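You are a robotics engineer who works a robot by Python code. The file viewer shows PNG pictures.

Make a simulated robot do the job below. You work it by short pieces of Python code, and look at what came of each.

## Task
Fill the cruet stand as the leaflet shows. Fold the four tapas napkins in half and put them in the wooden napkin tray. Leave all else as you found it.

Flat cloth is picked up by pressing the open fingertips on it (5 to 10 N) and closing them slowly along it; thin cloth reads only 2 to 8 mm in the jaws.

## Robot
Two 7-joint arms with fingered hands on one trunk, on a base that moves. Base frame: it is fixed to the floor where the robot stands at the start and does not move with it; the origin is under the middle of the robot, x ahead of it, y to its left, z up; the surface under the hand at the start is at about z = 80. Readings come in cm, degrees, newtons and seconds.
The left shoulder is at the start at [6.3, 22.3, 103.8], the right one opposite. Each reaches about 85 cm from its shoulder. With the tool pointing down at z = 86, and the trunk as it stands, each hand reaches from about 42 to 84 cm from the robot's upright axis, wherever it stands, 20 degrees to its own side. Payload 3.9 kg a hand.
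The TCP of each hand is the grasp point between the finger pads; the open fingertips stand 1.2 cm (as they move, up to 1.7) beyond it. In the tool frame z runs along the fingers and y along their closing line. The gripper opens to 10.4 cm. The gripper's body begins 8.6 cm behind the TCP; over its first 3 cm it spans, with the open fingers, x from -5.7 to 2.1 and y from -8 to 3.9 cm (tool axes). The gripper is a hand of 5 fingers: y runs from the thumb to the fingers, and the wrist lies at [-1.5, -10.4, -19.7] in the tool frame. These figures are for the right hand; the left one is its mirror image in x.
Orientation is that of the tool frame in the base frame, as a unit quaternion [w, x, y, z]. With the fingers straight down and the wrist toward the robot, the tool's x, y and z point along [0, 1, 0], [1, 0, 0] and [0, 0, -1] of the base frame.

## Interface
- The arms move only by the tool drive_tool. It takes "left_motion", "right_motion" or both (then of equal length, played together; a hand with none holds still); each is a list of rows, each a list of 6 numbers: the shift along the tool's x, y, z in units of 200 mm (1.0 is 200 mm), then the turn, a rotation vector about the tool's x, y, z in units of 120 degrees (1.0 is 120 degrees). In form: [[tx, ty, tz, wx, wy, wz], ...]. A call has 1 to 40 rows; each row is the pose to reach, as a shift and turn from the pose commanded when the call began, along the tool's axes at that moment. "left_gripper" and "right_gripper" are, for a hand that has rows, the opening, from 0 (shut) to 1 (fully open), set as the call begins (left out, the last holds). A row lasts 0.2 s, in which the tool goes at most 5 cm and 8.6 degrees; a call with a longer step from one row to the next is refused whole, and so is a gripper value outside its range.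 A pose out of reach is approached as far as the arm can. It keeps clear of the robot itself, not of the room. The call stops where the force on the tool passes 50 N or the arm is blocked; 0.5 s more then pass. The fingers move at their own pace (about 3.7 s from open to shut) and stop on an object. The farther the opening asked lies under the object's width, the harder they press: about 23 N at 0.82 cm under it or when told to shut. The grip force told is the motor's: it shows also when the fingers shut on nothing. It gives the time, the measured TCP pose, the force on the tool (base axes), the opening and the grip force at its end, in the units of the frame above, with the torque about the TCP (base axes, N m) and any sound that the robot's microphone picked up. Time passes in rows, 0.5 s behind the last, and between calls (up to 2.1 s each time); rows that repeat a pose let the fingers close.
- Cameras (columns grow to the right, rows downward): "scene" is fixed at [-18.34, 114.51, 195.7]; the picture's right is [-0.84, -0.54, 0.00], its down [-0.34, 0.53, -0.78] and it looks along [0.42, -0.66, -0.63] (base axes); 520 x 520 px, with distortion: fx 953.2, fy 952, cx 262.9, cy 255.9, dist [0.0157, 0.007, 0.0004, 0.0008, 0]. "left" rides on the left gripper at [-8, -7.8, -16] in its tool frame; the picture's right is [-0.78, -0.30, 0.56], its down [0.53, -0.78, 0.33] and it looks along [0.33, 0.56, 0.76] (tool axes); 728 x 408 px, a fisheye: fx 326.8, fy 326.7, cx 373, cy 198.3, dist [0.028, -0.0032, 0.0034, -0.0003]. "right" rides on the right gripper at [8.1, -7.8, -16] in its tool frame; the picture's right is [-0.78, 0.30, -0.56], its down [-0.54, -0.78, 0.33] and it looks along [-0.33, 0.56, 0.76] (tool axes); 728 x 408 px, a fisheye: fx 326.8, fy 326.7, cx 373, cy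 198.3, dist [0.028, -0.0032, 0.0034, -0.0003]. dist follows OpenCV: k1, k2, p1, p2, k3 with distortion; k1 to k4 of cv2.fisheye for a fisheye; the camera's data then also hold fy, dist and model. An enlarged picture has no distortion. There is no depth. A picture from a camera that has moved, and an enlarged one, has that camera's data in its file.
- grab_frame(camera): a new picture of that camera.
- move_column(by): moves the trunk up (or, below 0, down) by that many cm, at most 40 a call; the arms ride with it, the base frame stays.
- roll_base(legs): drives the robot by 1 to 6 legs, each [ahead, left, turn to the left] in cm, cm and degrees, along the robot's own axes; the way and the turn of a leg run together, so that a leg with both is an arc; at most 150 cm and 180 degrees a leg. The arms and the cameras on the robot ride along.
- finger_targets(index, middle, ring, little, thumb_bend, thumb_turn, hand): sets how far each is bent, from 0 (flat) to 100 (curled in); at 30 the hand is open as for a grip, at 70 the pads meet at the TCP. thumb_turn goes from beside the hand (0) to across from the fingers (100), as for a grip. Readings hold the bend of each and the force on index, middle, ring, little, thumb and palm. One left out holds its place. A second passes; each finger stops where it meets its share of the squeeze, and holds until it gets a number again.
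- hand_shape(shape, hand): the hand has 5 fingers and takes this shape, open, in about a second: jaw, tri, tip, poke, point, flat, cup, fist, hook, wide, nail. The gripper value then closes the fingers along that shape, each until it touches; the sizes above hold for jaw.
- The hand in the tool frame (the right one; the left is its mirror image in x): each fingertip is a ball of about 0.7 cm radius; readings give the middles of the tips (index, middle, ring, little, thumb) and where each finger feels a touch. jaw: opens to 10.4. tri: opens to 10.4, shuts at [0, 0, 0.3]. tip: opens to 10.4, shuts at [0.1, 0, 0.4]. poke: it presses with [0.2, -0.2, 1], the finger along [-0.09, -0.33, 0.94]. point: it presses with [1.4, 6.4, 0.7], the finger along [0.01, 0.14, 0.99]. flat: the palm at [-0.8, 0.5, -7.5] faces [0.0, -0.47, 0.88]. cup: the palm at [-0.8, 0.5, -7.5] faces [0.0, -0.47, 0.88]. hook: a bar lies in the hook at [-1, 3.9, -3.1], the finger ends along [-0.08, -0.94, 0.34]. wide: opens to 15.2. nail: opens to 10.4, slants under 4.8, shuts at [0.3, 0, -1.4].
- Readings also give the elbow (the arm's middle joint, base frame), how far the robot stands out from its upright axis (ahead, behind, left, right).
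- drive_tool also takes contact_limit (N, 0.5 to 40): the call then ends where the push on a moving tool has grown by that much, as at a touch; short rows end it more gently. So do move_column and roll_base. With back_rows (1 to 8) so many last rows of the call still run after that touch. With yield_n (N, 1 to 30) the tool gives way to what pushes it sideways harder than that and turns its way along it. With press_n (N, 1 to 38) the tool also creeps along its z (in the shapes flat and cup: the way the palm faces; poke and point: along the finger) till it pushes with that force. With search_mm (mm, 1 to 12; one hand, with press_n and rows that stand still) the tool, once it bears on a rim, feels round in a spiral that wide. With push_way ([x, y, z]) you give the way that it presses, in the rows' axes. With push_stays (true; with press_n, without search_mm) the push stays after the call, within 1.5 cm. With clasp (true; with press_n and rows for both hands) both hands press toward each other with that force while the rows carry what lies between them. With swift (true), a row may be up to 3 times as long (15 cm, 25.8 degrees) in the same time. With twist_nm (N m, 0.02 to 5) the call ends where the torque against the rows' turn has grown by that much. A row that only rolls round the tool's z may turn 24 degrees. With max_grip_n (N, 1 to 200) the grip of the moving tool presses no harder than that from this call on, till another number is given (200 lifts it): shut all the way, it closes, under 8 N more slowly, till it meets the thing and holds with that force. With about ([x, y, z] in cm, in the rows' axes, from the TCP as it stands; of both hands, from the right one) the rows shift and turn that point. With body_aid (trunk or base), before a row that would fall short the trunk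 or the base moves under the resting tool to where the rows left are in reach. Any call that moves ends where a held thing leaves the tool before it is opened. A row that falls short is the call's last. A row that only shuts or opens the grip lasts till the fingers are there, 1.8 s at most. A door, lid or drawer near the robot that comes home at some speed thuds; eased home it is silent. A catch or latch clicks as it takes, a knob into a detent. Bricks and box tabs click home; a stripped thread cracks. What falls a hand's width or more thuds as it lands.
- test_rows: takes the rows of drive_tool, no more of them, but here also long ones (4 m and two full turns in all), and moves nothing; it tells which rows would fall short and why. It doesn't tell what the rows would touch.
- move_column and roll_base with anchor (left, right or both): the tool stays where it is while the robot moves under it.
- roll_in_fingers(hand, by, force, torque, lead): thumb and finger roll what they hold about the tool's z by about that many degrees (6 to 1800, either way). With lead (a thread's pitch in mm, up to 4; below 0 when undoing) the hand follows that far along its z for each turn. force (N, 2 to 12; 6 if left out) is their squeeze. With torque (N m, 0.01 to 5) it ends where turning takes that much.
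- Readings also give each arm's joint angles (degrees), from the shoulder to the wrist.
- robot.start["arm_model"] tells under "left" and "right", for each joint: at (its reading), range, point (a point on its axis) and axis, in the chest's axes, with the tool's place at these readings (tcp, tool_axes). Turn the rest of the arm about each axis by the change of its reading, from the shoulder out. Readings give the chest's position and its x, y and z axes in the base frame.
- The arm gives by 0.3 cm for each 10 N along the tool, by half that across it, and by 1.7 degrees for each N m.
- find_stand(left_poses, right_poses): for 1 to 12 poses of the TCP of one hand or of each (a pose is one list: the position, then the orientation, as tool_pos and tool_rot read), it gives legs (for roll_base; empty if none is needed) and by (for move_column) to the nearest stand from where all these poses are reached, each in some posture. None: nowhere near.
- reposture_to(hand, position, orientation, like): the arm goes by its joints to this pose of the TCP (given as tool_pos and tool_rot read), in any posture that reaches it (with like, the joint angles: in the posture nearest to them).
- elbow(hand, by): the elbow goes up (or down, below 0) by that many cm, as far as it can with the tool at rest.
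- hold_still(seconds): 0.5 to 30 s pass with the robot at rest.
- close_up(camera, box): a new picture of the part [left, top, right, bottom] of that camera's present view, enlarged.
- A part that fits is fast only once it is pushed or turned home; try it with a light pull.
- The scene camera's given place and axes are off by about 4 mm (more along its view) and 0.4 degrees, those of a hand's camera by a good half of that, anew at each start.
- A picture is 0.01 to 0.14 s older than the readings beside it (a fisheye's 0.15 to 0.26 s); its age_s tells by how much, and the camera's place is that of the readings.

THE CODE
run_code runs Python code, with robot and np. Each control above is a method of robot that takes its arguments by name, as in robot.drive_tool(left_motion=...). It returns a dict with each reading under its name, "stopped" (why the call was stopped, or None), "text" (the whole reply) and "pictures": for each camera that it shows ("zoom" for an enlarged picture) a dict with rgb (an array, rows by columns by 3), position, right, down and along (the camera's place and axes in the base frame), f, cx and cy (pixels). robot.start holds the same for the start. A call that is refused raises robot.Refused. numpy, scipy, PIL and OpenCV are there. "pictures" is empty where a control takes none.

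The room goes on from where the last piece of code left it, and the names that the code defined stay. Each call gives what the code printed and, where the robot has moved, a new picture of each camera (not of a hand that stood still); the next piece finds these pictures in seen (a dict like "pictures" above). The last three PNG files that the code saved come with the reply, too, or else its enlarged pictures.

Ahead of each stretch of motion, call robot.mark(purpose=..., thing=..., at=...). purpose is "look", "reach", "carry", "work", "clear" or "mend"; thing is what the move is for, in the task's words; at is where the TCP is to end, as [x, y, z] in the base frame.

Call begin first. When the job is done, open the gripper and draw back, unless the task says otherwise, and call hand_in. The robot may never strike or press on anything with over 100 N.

Request:
begin()

```text
The code runs in /workdir/runs/start0.
time: 0.0
left_tool_pos: [45.51, 33.19, 97.49]
left_tool_rot: [0.001, 0.707, 0.707, -0.001]
left_contact_force: [0.0, 0.0, 0.0]
left_ft_torque: [0.0, 0.0, 0.0]
left_finger_gap: 10.38
left_gripper_force: 0.1
left_shape: jaw
left_bend: [30.0, 30.0, 30.0, 30.0, 30.0, 97.0]
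left_finger forces: [0.0, 0.0, 0.0, 0.1, 0.1, 0.0]
left_fingertips: [[-0.64, 5.82, 0.23], [1.06, 5.85, 0.36], [2.86, 6.01, 0.02], [4.25, 5.68, -1.89], [-0.03, -5.88, 0.25]]
left_joint angles: [76.4, 71.1, -32.6, 122.3, 74.7, -96.7, 41.2]
left_elbow: [17.6, 52.9, 100.6]
right_tool_pos: [58.03, -9.69, 93.53]
right_tool_rot: [0.001, 0.707, 0.707, -0.001]
right_contact_force: [0.0, 0.0, 0.0]
right_ft_torque: [0.0, 0.0, 0.0]
right_finger_gap: 10.38
right_gripper_force: 0.1
right_shape: jaw
right_bend: [30.0, 30.0, 30.0, 30.0, 30.0, 97.0]
right_finger forces: [0.1, 0.1, 0.1, 0.0, 0.0, 0.0]
right_fingertips: [[0.62, 5.8, 0.33], [-1.09, 5.94, 0.43], [-2.83, 5.88, 0.06], [-4.32, 5.72, -1.94], [0.0, -5.88, 0.19]]
right_joint angles: [93.8, 28.7, -63.5, 100.0, -126.9, 97.4, -120.4]
right_elbow: [35.7, -36.5, 101.2]
trunk travel left (down, up): [-16.4, 22.8]
robot x, y, heading: [0.19, -0.04, -0.2]
stands out: [66.0, 43.0, 61.0, 44.0]
chest position: [2.54, 0.12, 104.46]
chest axes: [[0.9826, -0.0002, -0.1856], [0.0, 1.0, -0.0011], [0.1856, 0.0011, 0.9826]]
at 0 s; pictures: scene, right, left
```

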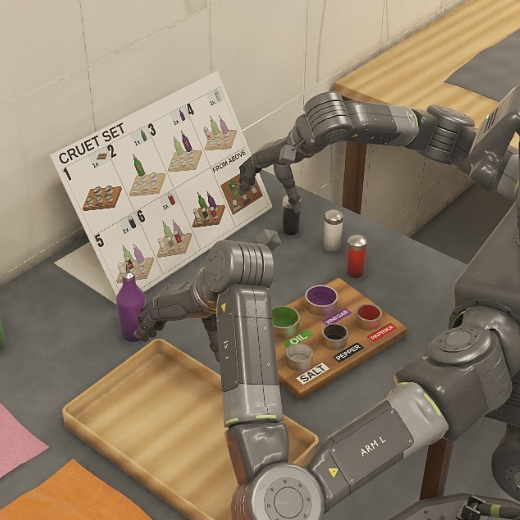

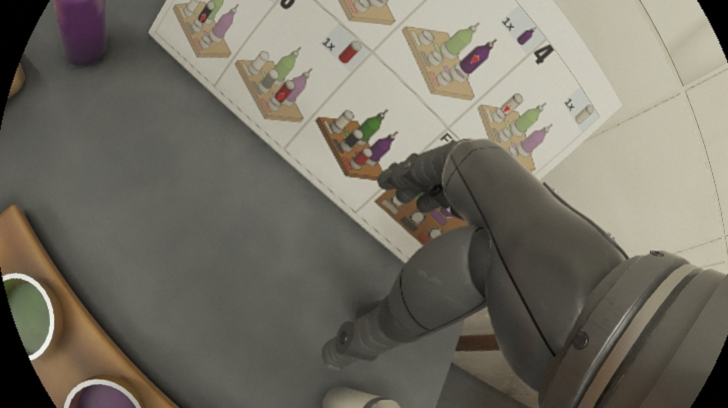

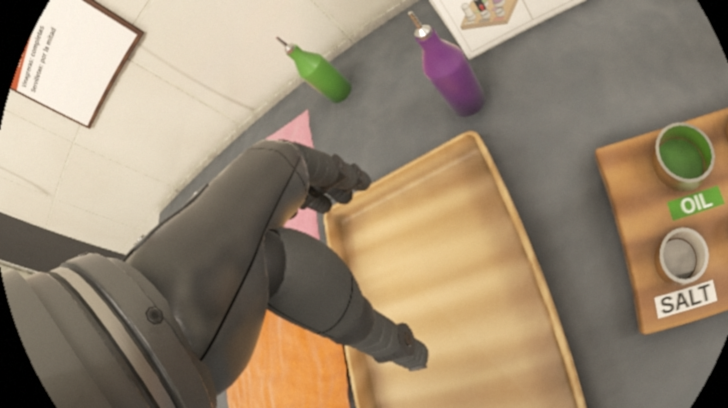

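```python
from PIL import Image
import cv2, json
print(robot.start.keys())
print({k:(v if k!='rgb' else v.shape) for k,v in robot.start['pictures']['scene'].items()})
print({k:(v if k!='rgb' else v.shape) for k,v in robot.start['pictures']['left'].items()})
print(robot.start['arm_model'])
def save(p,name):
    Image.fromarray(p['rgb']).save(name)
r=robot.close_up(camera='scene',box=[40,60,290,310]); print(r['text']); save(r['pictures']['zoom'],'z1.png')
r=robot.close_up(camera='scene',box=[250,180,420,410]); save(r['pictures']['zoom'],'z2.png')
r=robot.close_up(camera='left',box=[0,0,200,150]); save(r['pictures']['zoom'],'z3.png')
```

```text
dict_keys(['stopped', 'text', 'time', 'left_tool_pos', 'left_tool_rot', 'left_contact_force', 'left_ft_torque', 'left_finger_gap', 'left_gripper_force', 'left_shape', 'left_bend', 'left_finger forces', 'left_fingertips', 'left_joint angles', 'left_elbow', 'right_tool_pos', 'right_tool_rot', 'right_contact_force', 'right_ft_torque', 'right_finger_gap', 'right_gripper_force', 'right_shape', 'right_bend', 'right_finger forces', 'right_fingertips', 'right_joint angles', 'right_elbow', 'trunk travel left (down, up)', 'robot x, y, heading', 'stands out', 'chest position', 'chest axes', 'pictures', 'arm_model'])
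{'position': array([-18.34, 114.51, 195.7 ]), 'right': array([-0.8443, -0.5359,  0.    ]), 'down': array([-0.3362,  0.5297, -0.7787]), 'along': array([ 0.4173, -0.6574, -0.6274]), 'f': 953.2, 'cx': 262.9, 'cy': 255.9, 'fy': 952.0, 'dist': array([0.0157, 0.007 , 0.0004, 0.0008, 0.    ]), 'model': 'radial', 'age_s': 0.093, 'rgb': (520, 520, 3)}
{'position': array([ 37.68,  25.21, 113.6 ]), 'right': array([-0.2962, -0.7778, -0.5544]), 'down': array([-0.7771,  0.5337, -0.3336]), 'along': array([ 0.5553,  0.332 , -0.7625]), 'f': 326.8, 'cx': 373.0, 'cy': 198.3, 'fy': 326.7, 'dist': array([ 0.028 , -0.0032,  0.0034, -0.0003]), 'model': 'fisheye', 'age_s': 0.195, 'rgb': (408, 728, 3)}
{'left': {'at': [76.4, 71.1, -32.59, 122.34, 74.72, -96.68, 41.23], 'range': [[-66.0, 170.0], [-23.0, 147.0], [-147.0, 147.0], [2.0, 144.0], [-164.0, 164.0], [-115.0, 115.0], [-172.0, 172.0]], 'point': [[3.78, 15.24, 0.05], [3.78, 22.19, 0.06], [6.87, 31.49, -0.67], [15.48, 52.83, -0.98], [20.78, 47.92, 5.75], [29.34, 34.47, 18.74], [33.41, 34.47, 15.04]], 'axis': [[0.0002, -1.0, -0.0011], [0.2332, -0.001, 0.9724], [-0.3148, -0.9462, 0.0745], [0.6496, -0.272, -0.71], [-0.4163, 0.6541, -0.6315], [-0.4425, -0.7526, -0.4877], [-0.7405, -0.0002, 0.6721]], 'slides': [False, False, False, False, False, False, False], 'tcp': [43.29, 32.97, 1.32], 'tool_axes': [[-0.0006, 1.0, -0.0004], [0.9824, 0.0007, 0.1869], [0.1869, -0.0003, -0.9824]]}, 'right': {'at': [93.84, 28.74, -63.47, 99.99, -126.86, 97.42, -120.37], 'range': [[-66.0, 170.0], [-23.0, 147.0], [-147.0, 147.0], [2.0, 144.0], [-164.0, 164.0], [-115.0, 115.0], [-172.0, 172.0]], 'point': [[3.79, -15.47, 0.02], [3.79, -22.42, 0.01], [12.38, -27.15, 0.6], [33.24, -36.61, 2.93], [37.43, -29.0, 7.65], [42.37, -11.41, 17.08], [46.45, -11.41, 13.39]], 'axis':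 [[0.0002, -1.0, -0.0011], [0.069, 0.0011, -0.9976], [0.8748, -0.4807, 0.06], [-0.276, -0.3927, 0.8773], [0.2404, 0.8555, 0.4586], [-0.579, 0.5056, -0.6396], [0.7415, 0.0003, -0.671]], 'slides': [False, False, False, False, False, False, False], 'tcp': [56.35, -9.9, -0.33], 'tool_axes': [[-0.0002, 1.0, 0.0002], [0.9821, 0.0001, 0.1884], [0.1884, 0.0002, -0.9821]]}}
2.08 times; it has an f, cx and cy of its own
at 0 s; pictures: z1.png, z2.png, z3.png
```

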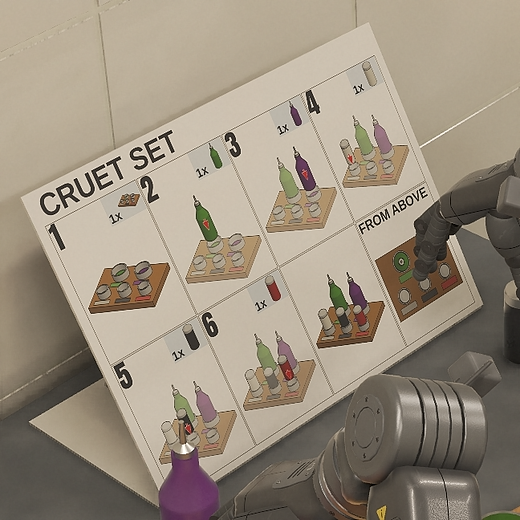

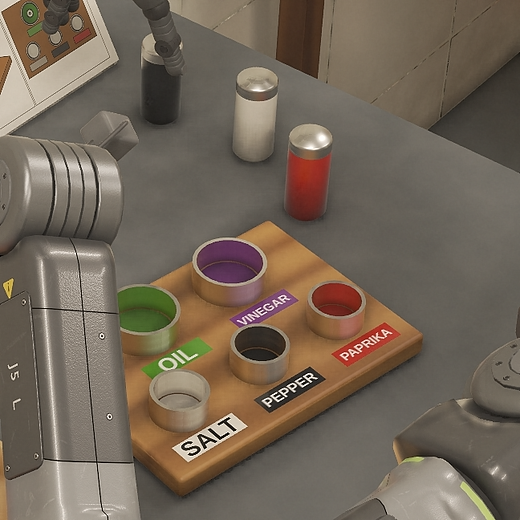

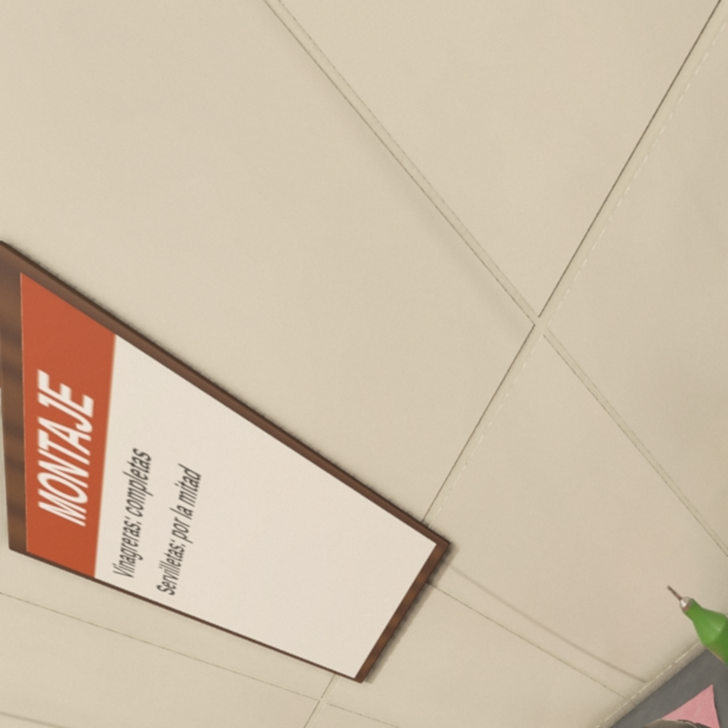

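```python
from scipy.spatial.transform import Rotation as Rot
def ray(p,u,v):
    x=(u-p['cx'])/p['f']; y=(v-p['cy'])/p.get('fy',p['f'])
    m=p.get('model')
    if m=='fisheye':
        k=p['dist']; td=np.hypot(x,y); t=td
        for _ in range(20):
            t=td/(1+k[0]*t**2+k[1]*t**4+k[2]*t**6+k[3]*t**8)
        s=np.sin(t)/max(td,1e-9); d=np.array([x*s,y*s,np.cos(t)])
    elif m=='radial':
        q=cv2.undistortPoints(np.array([[[x,y]]],float),np.eye(3),np.array(p['dist'],float))[0,0]
        d=np.array([q[0],q[1],1.])
    else: d=np.array([x,y,1.])
    w=d[0]*np.array(p['right'])+d[1]*np.array(p['down'])+d[2]*np.array(p['along'])
    return np.array(p['position'],float), w/np.linalg.norm(w)
def onz(p,u,v,z):
    o,d=ray(p,u,v); return o+d*(z-o[2])/d[2]
def proj(p,P):
    P=np.atleast_2d(np.array(P,float))-np.array(p['position'])
    X=P@np.array(p['right']);Y=P@np.array(p['down']);Z=P@np.array(p['along'])
    m=p.get('model')
    if m=='fisheye':
        k=p['dist'];r=np.hypot(X,Y);t=np.arctan2(r,Z);td=t*(1+k[0]*t**2+k[1]*t**4+k[2]*t**6+k[3]*t**8)
        x=X/np.maximum(r,1e-9)*td;y=Y/np.maximum(r,1e-9)*td
    elif m=='radial':
        k=p['dist'];x=X/Z;y=Y/Z;r2=x*x+y*y;c=1+k[0]*r2+k[1]*r2**2+k[4]*r2**3
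        x,y=x*c+2*k[2]*x*y+k[3]*(r2+2*x*x), y*c+k[2]*(r2+2*y*y)+2*k[3]*x*y
    else: x=X/Z;y=Y/Z
    return np.stack([x*p['f']+p['cx'],y*p.get('fy',p['f'])+p['cy']],-1)
def tri(obs):
    A=np.zeros((3,3));b=np.zeros(3);rs=[]
    for p,u,v in obs:
        o,d=ray(p,u,v);M=np.eye(3)-np.outer(d,d);A+=M;b+=M@o;rs.append((o,M))
    X=np.linalg.solve(A,b)
    return X,[float(np.linalg.norm(M@(X-o))) for o,M in rs]
def ortho(p,x0,x1,y0,y1,z,s=10,grid=5,name=None):
    # top view: up = +x, left=+y
    xs=np.arange(x1,x0,-1/s); ys=np.arange(y1,y0,-1/s)
    Y,X=np.meshgrid(ys,xs)
    P=np.stack([X.ravel(),Y.ravel(),np.full(X.size,z)],-1)
    uv=proj(p,P).reshape(X.shape+(2,)).astype(np.float32)
    im=cv2.remap(p['rgb'],uv[...,0],uv[...,1],cv2.INTER_CUBIC)
    im=np.ascontiguousarray(im)
    if grid:
        ov=im.copy()
        for x in np.arange(np.ceil(x0/grid)*grid,x1,grid):
            r=int(round((x1-x)*s)); cv2.line(ov,(0,r),(im.shape[1],r),(0,255,255),1)
        for y in np.arange(np.ceil(y0/grid)*grid,y1,grid):
            c=int(round((y1-y)*s)); cv2.line(ov,(c,0),(c,im.shape[0]),(0,255,255),1)
        im=cv2.addWeighted(im,0.75,ov,0.25,0)
        for x in np.arange(np.ceil(x0/grid)*grid,x1,grid):
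            cv2.putText(im,'%g'%x,(2,int((x1-x)*s)-2),0,0.4,(255,255,0),1)
        for y in np.arange(np.ceil(y0/grid)*grid,y1,grid):
            cv2.putText(im,'%g'%y,(int((y1-y)*s)+2,12),0,0.4,(255,255,0),1)
    if name: Image.fromarray(im).save(name)
    return im
S0=robot.start['pictures']['scene'];L0=robot.start['pictures']['left'];R0=robot.start['pictures']['right']
ortho(S0,10,100,-45,85,80,s=7,grid=10,name='o1.png')
ortho(L0,10,100,-20,110,80,s=7,grid=10,name='o2.png')
r=robot.close_up(camera='right',box=[150,0,630,280]); save(r['pictures']['zoom'],'z3.png')
```

```text
at 0 s; pictures: o1.png, o2.png, z3.png
```

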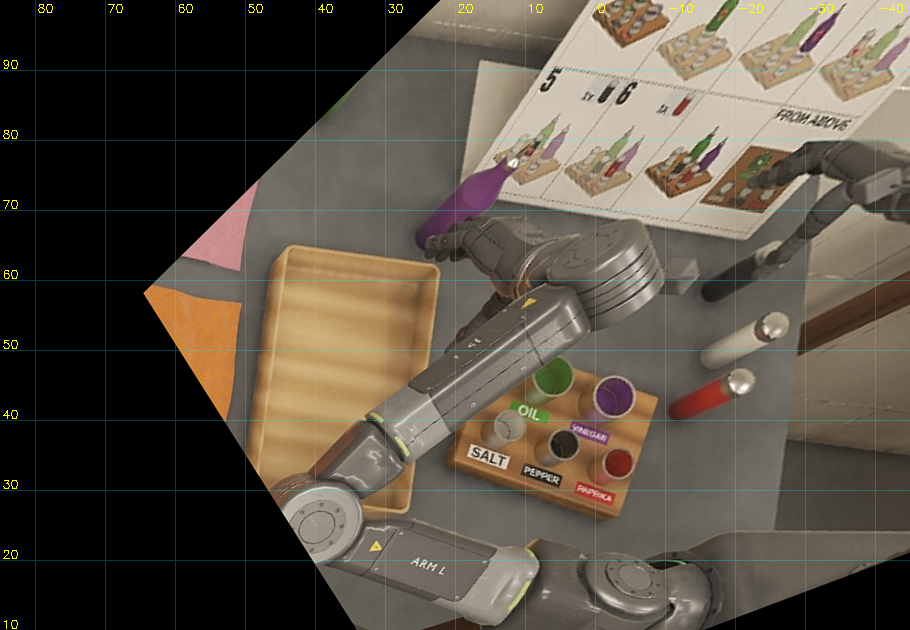

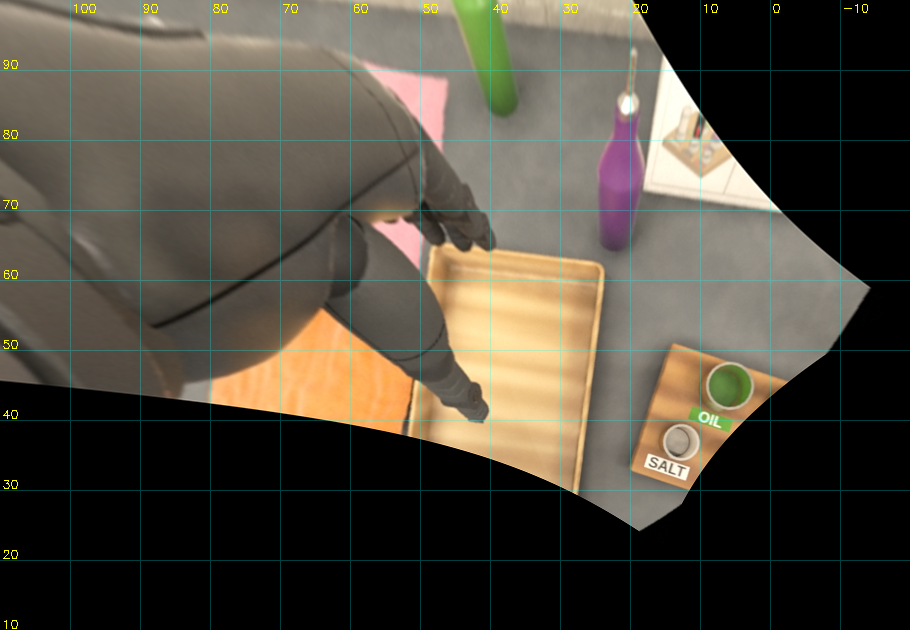

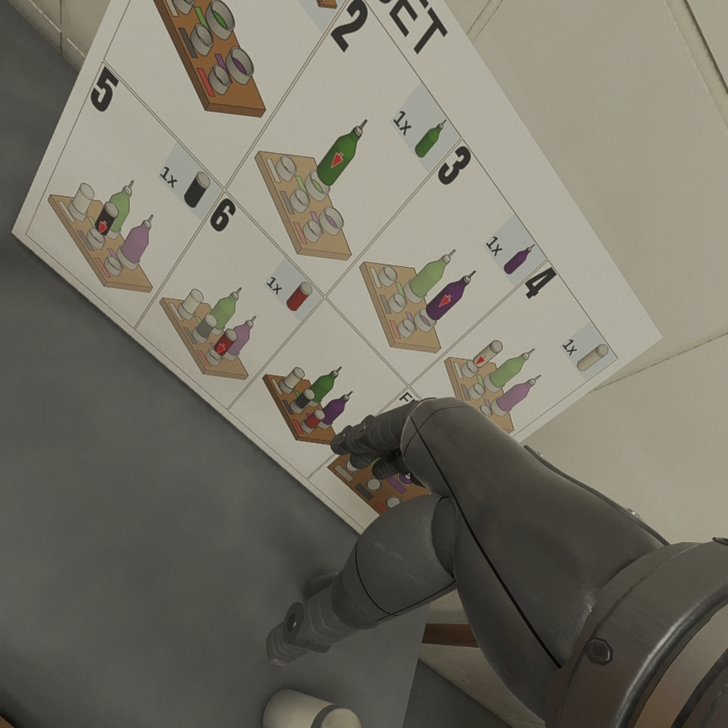

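```python
Z={}
def zoom(cam,box,name):
    r=robot.close_up(camera=cam,box=box); p=r['pictures']['zoom']; Z[name]=p; save(p,name+'.png'); return p
zoom('left',[260,0,500,130],'a')
zoom('left',[570,90,728,350],'b')
zoom('scene',[80,250,190,360],'c')
print({k:(v if k!='rgb' else v.shape) for k,v in Z['a'].items()})
```

```text
{'position': array([ 37.68,  25.21, 113.6 ]), 'right': array([-0.2962, -0.7778, -0.5544]), 'down': array([-0.7771,  0.5337, -0.3336]), 'along': array([ 0.5553,  0.332 , -0.7625]), 'f': 834.3, 'cx': 340.6, 'cy': 754.7, 'age_s': 0.195, 'rgb': (728, 728, 3)}
at 0 s; pictures: a.png, b.png, c.png
```

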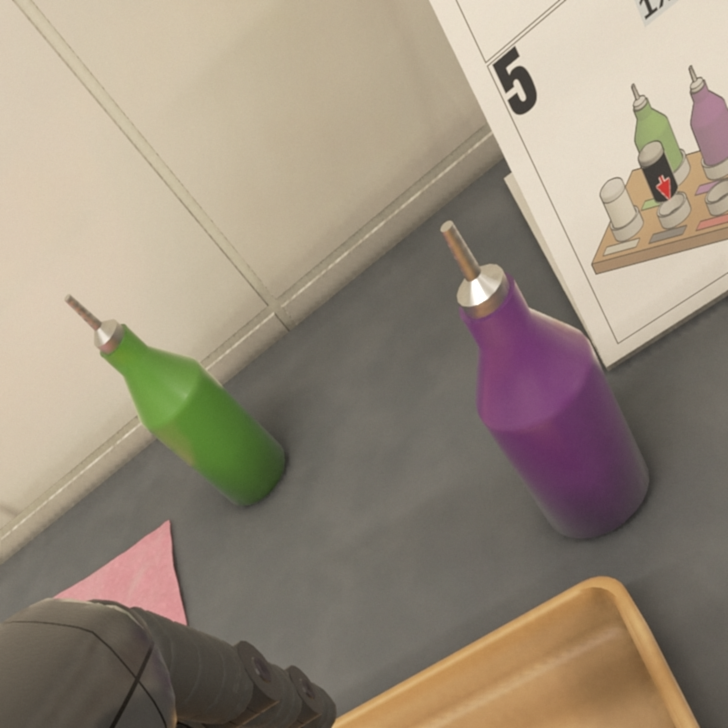

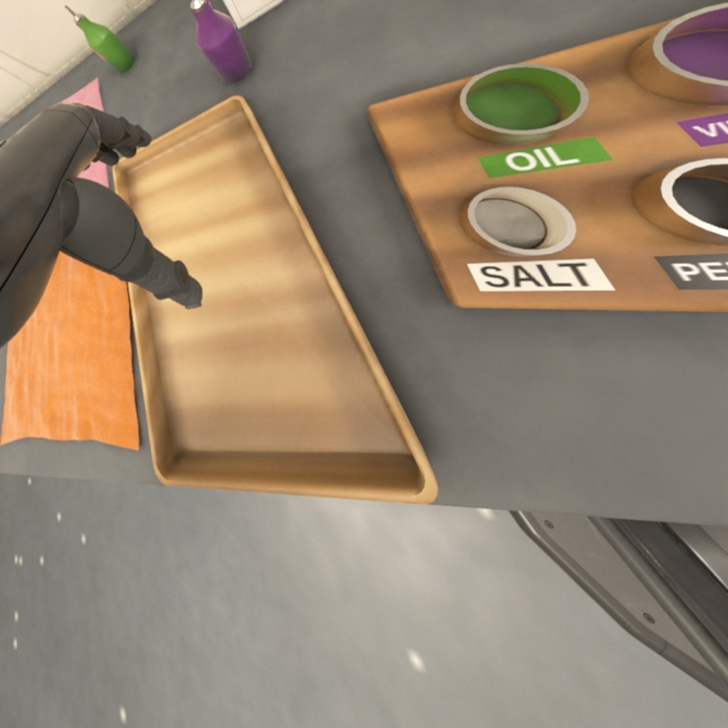

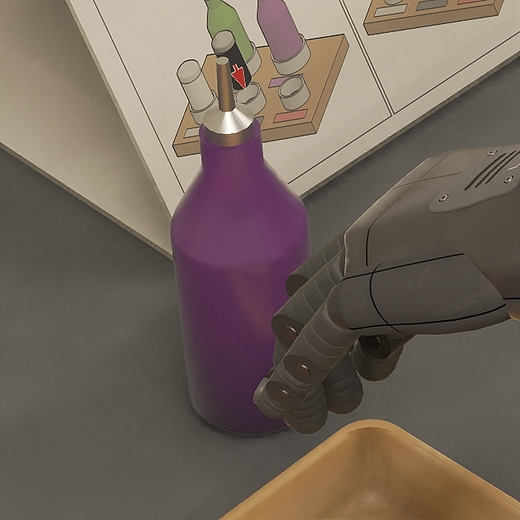

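```python
np.set_printoptions(precision=2,suppress=True)
print('purple tip',tri([(Z['a'],447,226),(Z['c'],222,60)]))
print('purple cone top',tri([(Z['a'],473,277),(Z['c'],228,110)]))
print('tray corner',tri([(Z['a'],607,580),(Z['c'],366,423)]))
zoom('scene',[255,270,415,400],'d')
zoom('scene',[265,180,385,290],'e')
zoom('right',[0,200,420,408],'f')
```

```text
purple tip (array([67.19, 22.28, 95.04]), [0.3756245366619098, 0.3756245366619445])
purple cone top (array([67.16, 22.34, 92.78]), [0.37844457808904564, 0.3784445780890611])
tray corner (array([60.47, 24.18, 81.78]), [0.020693446952869163, 0.020693446952873777])
at 0 s; pictures: d.png, e.png, f.png
```

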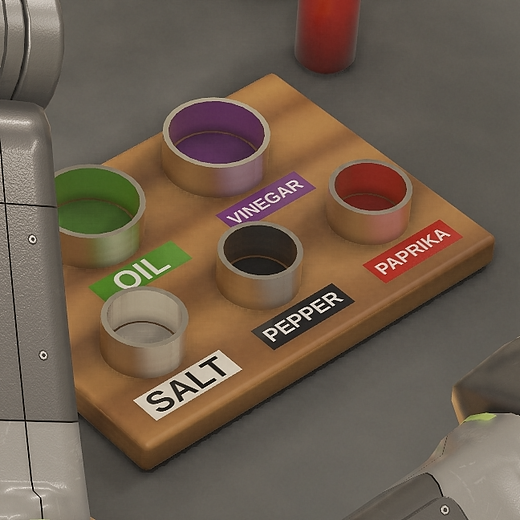

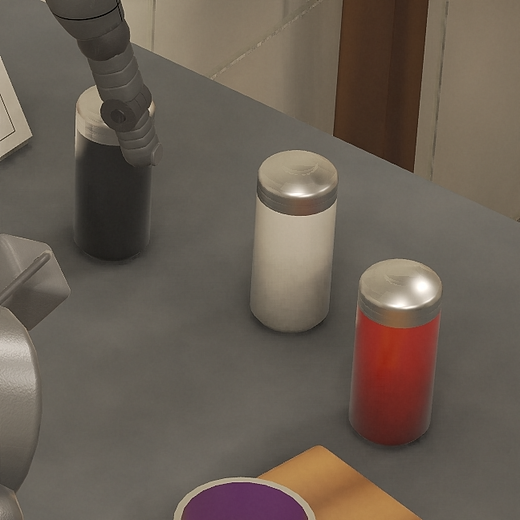

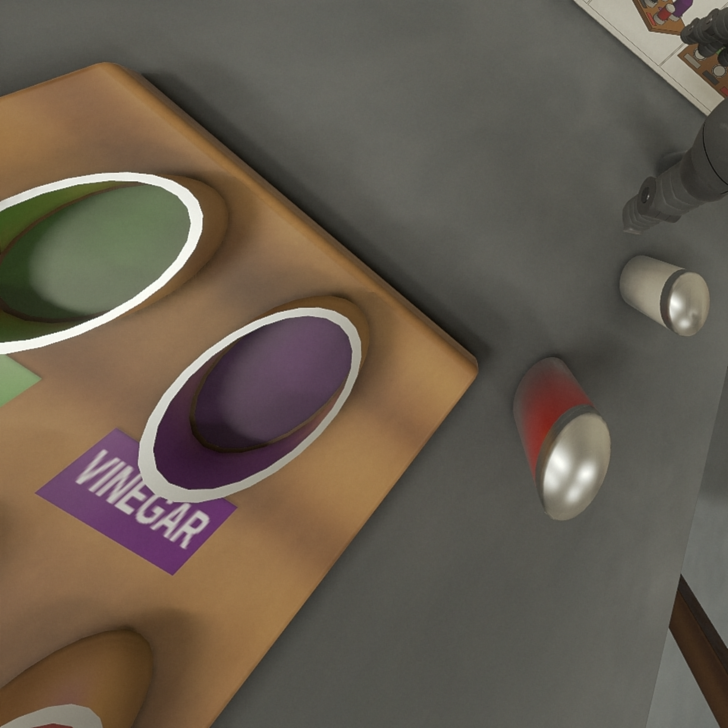

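```python
zoom('left',[640,110,728,220],'g')
zoom('right',[0,260,70,370],'h')
zoom('right',[20,0,220,110],'i')
for k in 'ghi': print({a:(v if a!='rgb' else v.shape) for a,v in Z[k].items()})
```

```text
{'position': array([ 37.68,  25.21, 113.6 ]), 'right': array([-0.3 , -0.78, -0.55]), 'down': array([-0.78,  0.53, -0.33]), 'along': array([ 0.56,  0.33, -0.76]), 'f': 918.5, 'cx': -953.0, 'cy': 523.5, 'age_s': 0.195, 'rgb': (728, 728, 3)}
{'position': array([ 50.15,  -1.66, 109.64]), 'right': array([ 0.3 , -0.78,  0.56]), 'down': array([-0.78, -0.54, -0.33]), 'along': array([ 0.56, -0.34, -0.76]), 'f': 387.2, 'cx': 830.3, 'cy': -102.6, 'age_s': 0.237, 'rgb': (728, 728, 3)}
{'position': array([ 50.15,  -1.66, 109.64]), 'right': array([ 0.3 , -0.78,  0.56]), 'down': array([-0.78, -0.54, -0.33]), 'along': array([ 0.56, -0.34, -0.76]), 'f': 394.0, 'cx': 845.0, 'cy': 845.0, 'age_s': 0.237, 'rgb': (728, 728, 3)}
at 0 s; pictures: g.png, h.png, i.png
```

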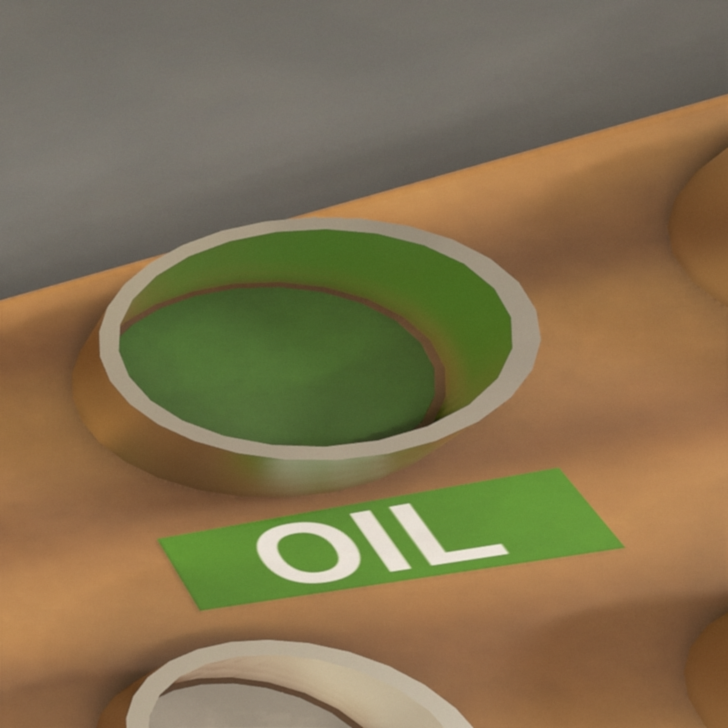

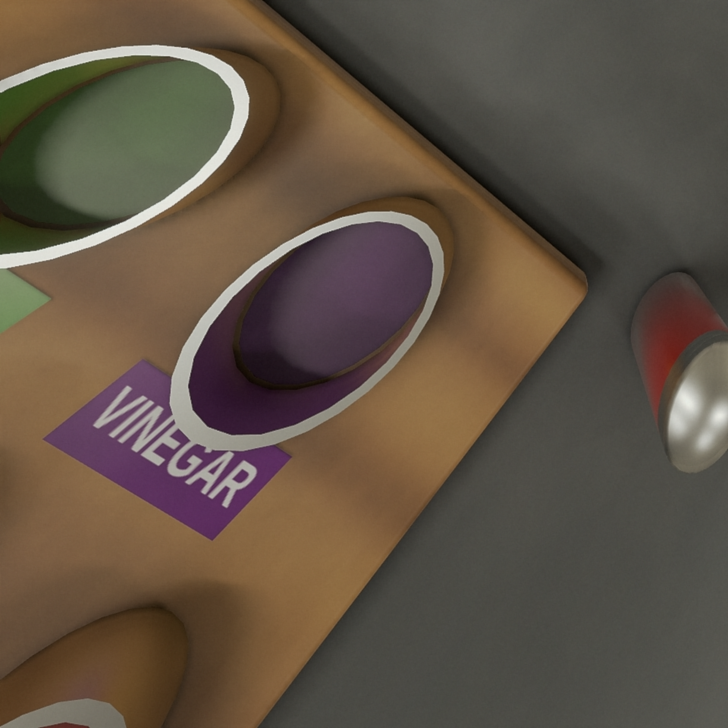

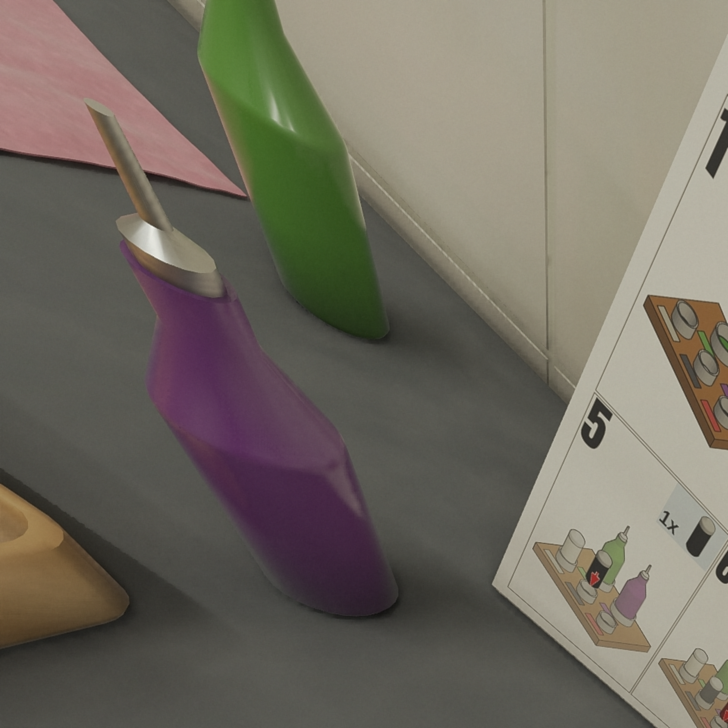

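```python
print('purple tip LR',tri([(Z['a'],447,226),(Z['i'],97,104)]))
print('pink corner',tri([(Z['a'],170,520),(Z['i'],247,196)]))
print('leaflet corner',tri([(Z['a'],609,371),(Z['i'],493,586)]))
print('oil label far right',tri([(Z['g'],558,468),(Z['h'],51,298)]), tri([(Z['g'],558,468),(Z['d'],174,241)]),tri([(Z['h'],51,298),(Z['d'],174,241)]))
print('oil label near right',tri([(Z['g'],624,547),(Z['d'],193,259)]))
print('vin label near right',tri([(Z['h'],213,541),(Z['d'],316,187)]))
print('vin label near left',tri([(Z['h'],43,439),(Z['d'],233,237)]))
from scipy.optimize import least_squares
def circ(pts):
    pts=np.array(pts)[:,:2]
    A=np.c_[2*pts,np.ones(len(pts))];b=(pts**2).sum(1);s=np.linalg.lstsq(A,b,rcond=None)[0]
    r=np.sqrt(s[2]+s[0]**2+s[1]**2);return s[:2],r,np.std(np.linalg.norm(pts-s[:2],axis=1))
og=[(100,335),(130,274),(205,233),(320,217),(450,239),(520,283),(541,338),(503,400),(430,443),(320,460),(210,449),(130,402)]
oh=[(0,79),(75,52),(150,45),(215,60),(249,103),(238,150),(190,202),(110,244),(40,263)]
vh=[(170,385),(182,341),(225,283),(285,237),(350,214),(400,213),(438,238),(443,280),(415,338),(365,393),(300,433),(235,450),(185,433)]
for z in (82,82.5,83,83.5,84,84.5):
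    print(z,circ([onz(Z['g'],u,v,z) for u,v in og]),circ([onz(Z['h'],u,v,z) for u,v in oh]),circ([onz(Z['h'],u,v,z) for u,v in vh]))
```

```text
purple tip LR (array([66.34, 22.25, 96.15]), [0.1616182408120265, 0.16161824081201706])
pink corner (array([88.38, 45.9 , 80.13]), [0.22795105829591888, 0.22795105829593268])
leaflet corner (array([72.67, 18.27, 80.16]), [0.19440043564039353, 0.1944004356403928])
oil label far right (array([39.83,  6.6 , 82.22]), [0.035709019055061575, 0.03570901905506255]) (array([40.31,  6.14, 80.43]), [0.6003905130779905, 0.6003905130779846]) (array([39.8 ,  7.16, 81.17]), [0.4701478430739426, 0.4701478430739647])
oil label near right (array([38.56,  7.02, 80.77]), [0.6853826281061499, 0.6853826281061517])
vin label near right (array([35.3 , -1.03, 81.33]), [0.7572809100106823, 0.7572809100106842])
vin label near left (array([37.16,  4.75, 81.07]), [0.8025976232561289, 0.802597623256134])
82 (array([44.47,  6.95]), np.float64(3.2234753318614504), np.float64(0.03764408724779074)) (array([43.23,  9.21]), np.float64(3.370937888506031), np.float64(0.08082441633031469)) (array([40.15, -0.18]), np.float64(3.302681813463756), np.float64(0.047508909683904525))
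82.5 (array([44.37,  7.24]), np.float64(3.172470975344611), np.float64(0.037048452955896274)) (array([43.35,  9.01]), np.float64(3.3099585489890186), np.float64(0.07936232486269122)) (array([40.33, -0.2 ]), np.float64(3.242937207575893), np.float64(0.0466494865709887))
83 (array([44.26,  7.53]), np.float64(3.1214666188277613), np.float64(0.03645281866399998)) (array([43.48,  8.82]), np.float64(3.248979209471316), np.float64(0.07790023339506602)) (array([40.51, -0.23]), np.float64(3.183192601688456), np.float64(0.045790063458052206))
83.5 (array([44.15,  7.82]), np.float64(3.070462262311353), np.float64(0.0358571843721051)) (array([43.6 ,  8.62]), np.float64(3.187999869954158), np.float64(0.07643814192744351)) (array([40.7 , -0.26]), np.float64(3.1234479958006167), np.float64(0.04493064034510648))
84 (array([44.04,  8.11]), np.float64(3.0194579057940474), np.float64(0.03526155008020888)) (array([43.73,  8.42]), np.float64(3.1270205304369023), np.float64(0.07497605045981781)) (array([40.88, -0.28]), np.float64(3.063703389913098), np.float64(0.04407121723215632))
84.5 (array([43.94,  8.4 ]), np.float64(2.968453549277359), np.float64(0.034665915788313816)) (array([43.85,  8.23]), np.float64(3.066041190919739), np.float64(0.07351395899219165)) (array([41.06, -0.31]), np.float64(3.0039587840259068), np.float64(0.043211794119212645))
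at 0 s; pictures: none, as the robot has not moved
```

```python
zoom('left',[100,130,420,408],'j')
zoom('scene',[0,300,220,520],'k')
zoom('scene',[300,300,520,520],'l')
for u,v in [(0,472),(150,481),(450,504),(728,526)]: print(onz(Z['b'],u,v,80.1))
print('orange near corners',onz(Z['b'],0,445,80.2),onz(Z['b'],139,450,80.2))
```

```text
[29.7  81.22 80.1 ]
[26.38 53.78 80.1 ]
[23.07 28.33 80.1 ]
[21.57 16.98 80.1 ]
orange near corners [32.62 81.16 80.2 ] [28.88 54.37 80.2 ]
at 0 s; pictures: j.png, k.png, l.png
```

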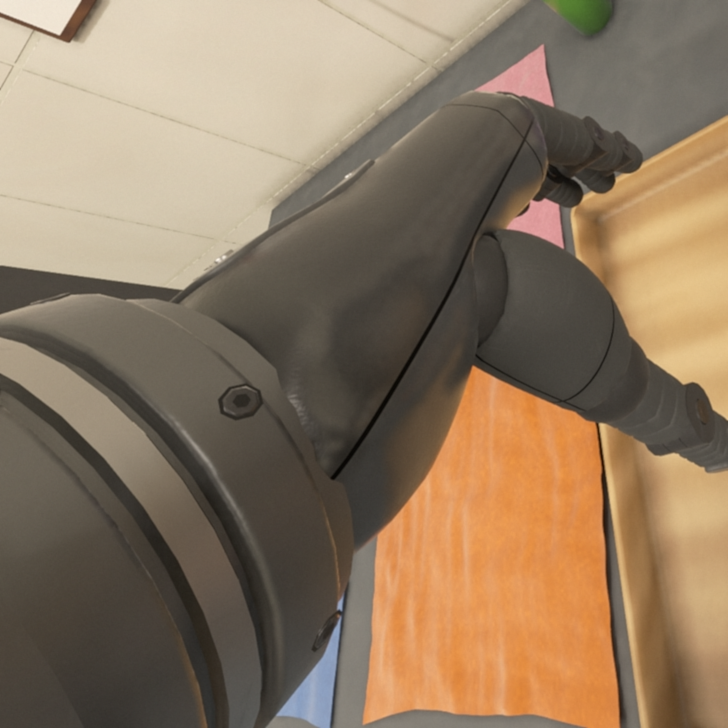

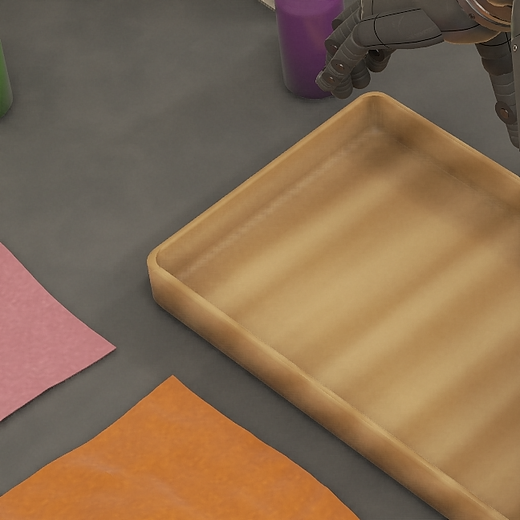

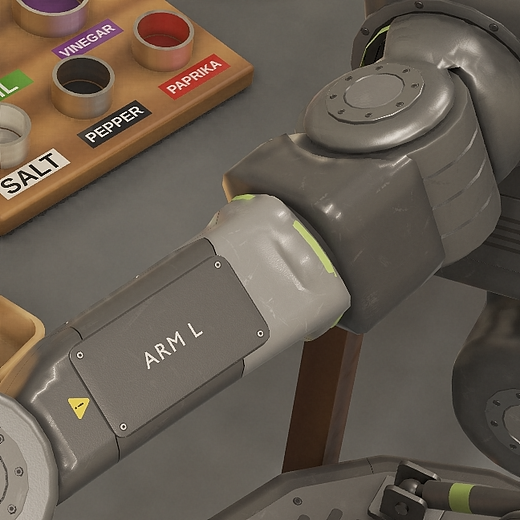

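```python
ST={'last':robot.start}
def q2R(q): return Rot.from_quat([q[1],q[2],q[3],q[0]]).as_matrix()
def R2q(R):
    q=Rot.from_matrix(R).as_quat(); return [float(q[3]),float(q[0]),float(q[1]),float(q[2])]
def cur(h):
    r=ST['last']; return np.array(r[h+'_tool_pos'],float), q2R(r[h+'_tool_rot'])
def Rz(a): return Rot.from_euler('z',a,degrees=True).as_matrix()
def Rx(a): return Rot.from_euler('x',a,degrees=True).as_matrix()
def Ry(a): return Rot.from_euler('y',a,degrees=True).as_matrix()
RD=np.array([[0,1,0],[1,0,0],[0,0,-1.]]).T
def down(yaw=0,tx=0,ty=0): return Rz(yaw)@RD@Rx(tx)@Ry(ty)
def rel(p0,R0,p,R):
    return [float(a) for a in np.r_[R0.T@(np.array(p)-p0)/20, np.degrees(Rot.from_matrix(R0.T@R).as_rotvec())/120]]
def test(h,poses):
    p0,R0=cur(h)
    r=robot.test_rows(**{h+'_motion':[rel(p0,R0,p,R) for p,R in poses]})
    return r['text']
def P7(p,R): return [float(a) for a in p]+R2q(R)
print('green base',onz(Z['a'],250,470,80.1), 'green tip', onz(Z['a'],68,298,96.15))
for yaw in (0,20):
    print(yaw,test('left',[([70,36,102],down(yaw)),([85,37.5,101],down(yaw)),([85,37.5,92],down(yaw))]))
print(robot.find_stand(left_poses=[P7([85,37.5,92],down(20)),P7([85,37.5,100],down(20)),P7([44,8.3,94],down(-30))])['text'])
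for yaw in (0,30,60,90):
    print(yaw,test('right',[([45,-5,104],down(yaw)),([31,-0.5,100],down(yaw)),([31,-0.5,89],down(yaw))]))
```

```text
green base [86.22 38.55 80.1 ] green tip [84.83 38.08 96.15]
0 left hand would fall short: row 2, 3 (row 2: the arm is stretched; short by 9.7 cm and 0.0 degrees; no clear posture reaches the last pose from here; it does with the base 20.0 cm ahead and 0.0 to the left; with body_aid the robot looks for a place from which the rows are in reach)
left fingertips at the last pose, as now bent (base frame): [[90.7, 36.8, 91.9], [90.8, 38.5, 91.8], [90.9, 40.2, 92.2], [90.6, 41.7, 94.1], [79.0, 37.4, 92.0]]
20 left hand would fall short: row 2, 3 (row 2: the arm is stretched; short by 9.0 cm and 0.0 degrees; no clear posture reaches the last pose from here; it does with the base 10.0 cm ahead and 0.0 to the left and the trunk moved by -15.0; with body_aid the robot looks for a place from which the rows are in reach)
left fingertips at the last pose, as now bent (base frame): [[90.6, 38.9, 91.9], [90.1, 40.5, 91.8], [89.6, 42.1, 92.2], [88.8, 43.4, 94.1], [79.4, 35.4, 92.0]]
legs: [[15.0, 15.0, 0.0], [0.0, 0.0, -15.0]]
by: 0.0
0 every row is in reach
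right fingertips at the last pose, as now bent (base frame): [[36.7, 0.0, 88.8], [36.8, -1.7, 88.7], [36.8, -3.4, 89.1], [36.6, -4.9, 91.0], [25.0, -0.6, 88.9]]
30 right hand would fall short: row 3 (row 3: joint 4 at its end (1 is at the shoulder); short by 1.3 cm and 0.0 degrees; the last pose is in reach with the trunk moved by -5.0 cm; with body_aid the robot looks for a place from which the rows are in reach)
right fingertips at the last pose, as now bent (base frame): [[35.6, 2.8, 88.8], [36.6, 1.4, 88.7], [37.4, -0.1, 89.1], [38.0, -1.5, 91.0], [25.8, -3.5, 88.9]]
60 every row is in reach
right fingertips at the last pose, as now bent (base frame): [[33.3, 4.7, 88.8], [34.8, 4.0, 88.7], [36.3, 3.1, 89.1], [37.5, 2.2, 91.0], [28.0, -5.7, 88.9]]
90 right hand would fall short: row 1, 2, 3 (row 1: joint 7 at its end (1 is at the shoulder); short by 5.8 cm and 31.0 degrees; another posture of the arm reaches the last pose; with body_aid the robot looks for a place from which the rows are in reach)
right fingertips at the last pose, as now bent (base frame): [[30.3, 5.2, 88.8], [32.0, 5.3, 88.7], [33.7, 5.3, 89.1], [35.2, 5.1, 91.0], [30.9, -6.5, 88.9]]
at 0 s; pictures: scene
```

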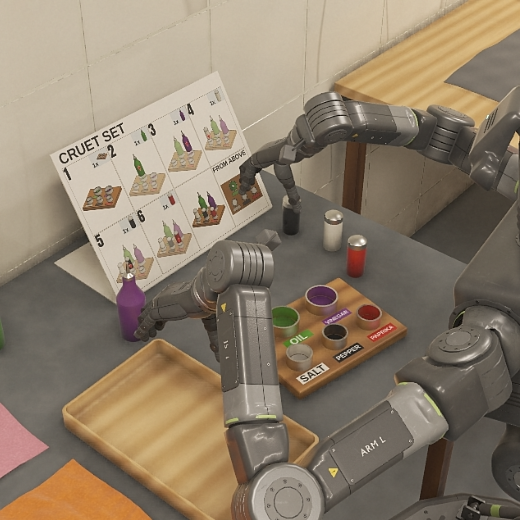

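```python
p=zoom('scene',[380,80,520,520],'m')
def ony(p,u,v,y):
    o,d=ray(p,u,v); return o+d*(y-o[1])/d[1]
im=p['rgb'].copy()
im=cv2.resize(im,None,fx=1.8,fy=1.8,interpolation=cv2.INTER_CUBIC)
for y,col in ((0,(255,0,0)),(12,(0,255,0))):
    for x in (-10,0,10,20):
        for z in (60,70,80,90,100,110,120):
            u,v=proj(p,[x,y,z])[0]*1.8
            cv2.circle(im,(int(u),int(v)),2,col,-1)
            if x==0: cv2.putText(im,str(z),(int(u)+3,int(v)),0,0.4,col,1)
Image.fromarray(im).save('m2.png')
zoom('left',[560,250,728,408],'n')
```

```text
at 0 s; pictures: m.png, m2.png, n.png
```

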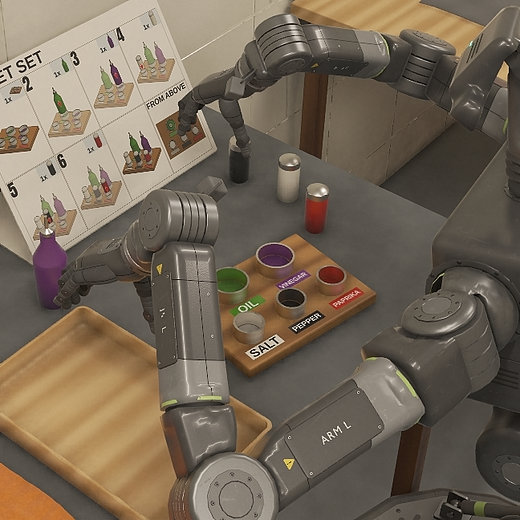

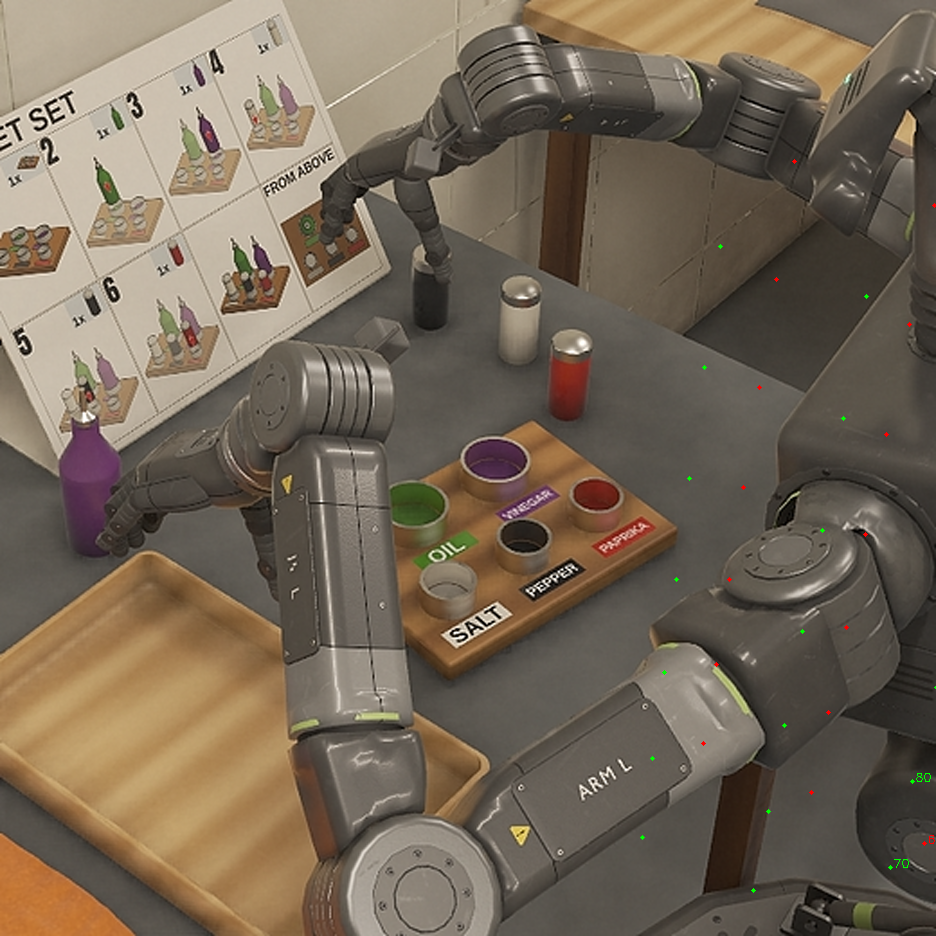

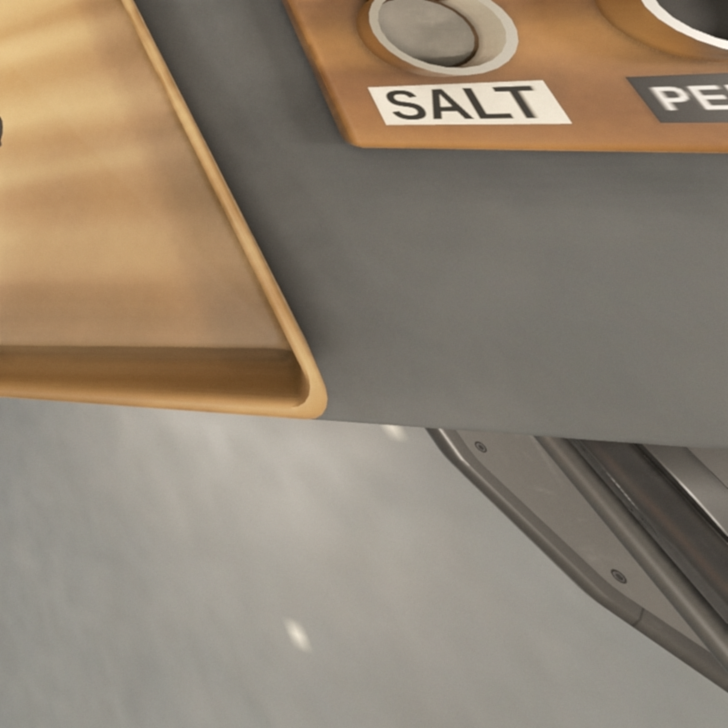

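```python
p=zoom('scene',[370,400,520,520],'m')
for u,v in [(436,440),(432,495)]:
    print([onz(S0,u,v,z) for z in (70,60,50,40,30,20)])
for u,v in [(481,446),(619,576),(428,428),(600,606),(728,690)]:
    print('n',[onz(Z['n'],u,v,z) for z in (60,50,40,30,20)])
ortho(S0,-10,100,-60,85,80.1,s=6,grid=10,name='o1.png')
zoom('right',[330,300,620,408],'n2')
```

```text
[array([13.88,  9.09, 70.  ]), array([16.45,  0.7 , 60.  ]), array([19.01, -7.69, 50.  ]), array([ 21.57, -16.07,  40.  ]), array([ 24.14, -24.46,  30.  ]), array([ 26.7 , -32.85,  20.  ])]
[array([ 9.72, 19.84, 70.  ]), array([11.95, 12.31, 60.  ]), array([14.19,  4.78, 50.  ]), array([16.42, -2.75, 40.  ]), array([ 18.65, -10.28,  30.  ]), array([ 20.88, -17.82,  20.  ])]
n [array([12.57, 23.13, 60.  ]), array([ 7.88, 22.75, 50.  ]), array([ 3.2 , 22.36, 40.  ]), array([-1.49, 21.97, 30.  ]), array([-6.17, 21.58, 20.  ])]
n [array([ 7.32, 21.09, 60.  ]), array([ 1.66, 20.33, 50.  ]), array([-4.01, 19.56, 40.  ]), array([-9.67, 18.79, 30.  ]), array([-15.33,  18.02,  20.  ])]
n [array([13.54, 25.38, 60.  ]), array([ 9.04, 25.41, 50.  ]), array([ 4.54, 25.45, 40.  ]), array([ 0.03, 25.48, 30.  ]), array([-4.47, 25.51, 20.  ])]
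n [array([ 6.22, 22.98, 60.  ]), array([ 0.35, 22.56, 50.  ]), array([-5.52, 22.14, 40.  ]), array([-11.39,  21.73,  30.  ]), array([-17.26,  21.31,  20.  ])]
n [array([ 3.74, 20.19, 60.  ]), array([-2.59, 19.26, 50.  ]), array([-8.92, 18.32, 40.  ]), array([-15.25,  17.39,  30.  ]), array([-21.59,  16.45,  20.  ])]
at 0 s; pictures: m.png, o1.png, n2.png
```

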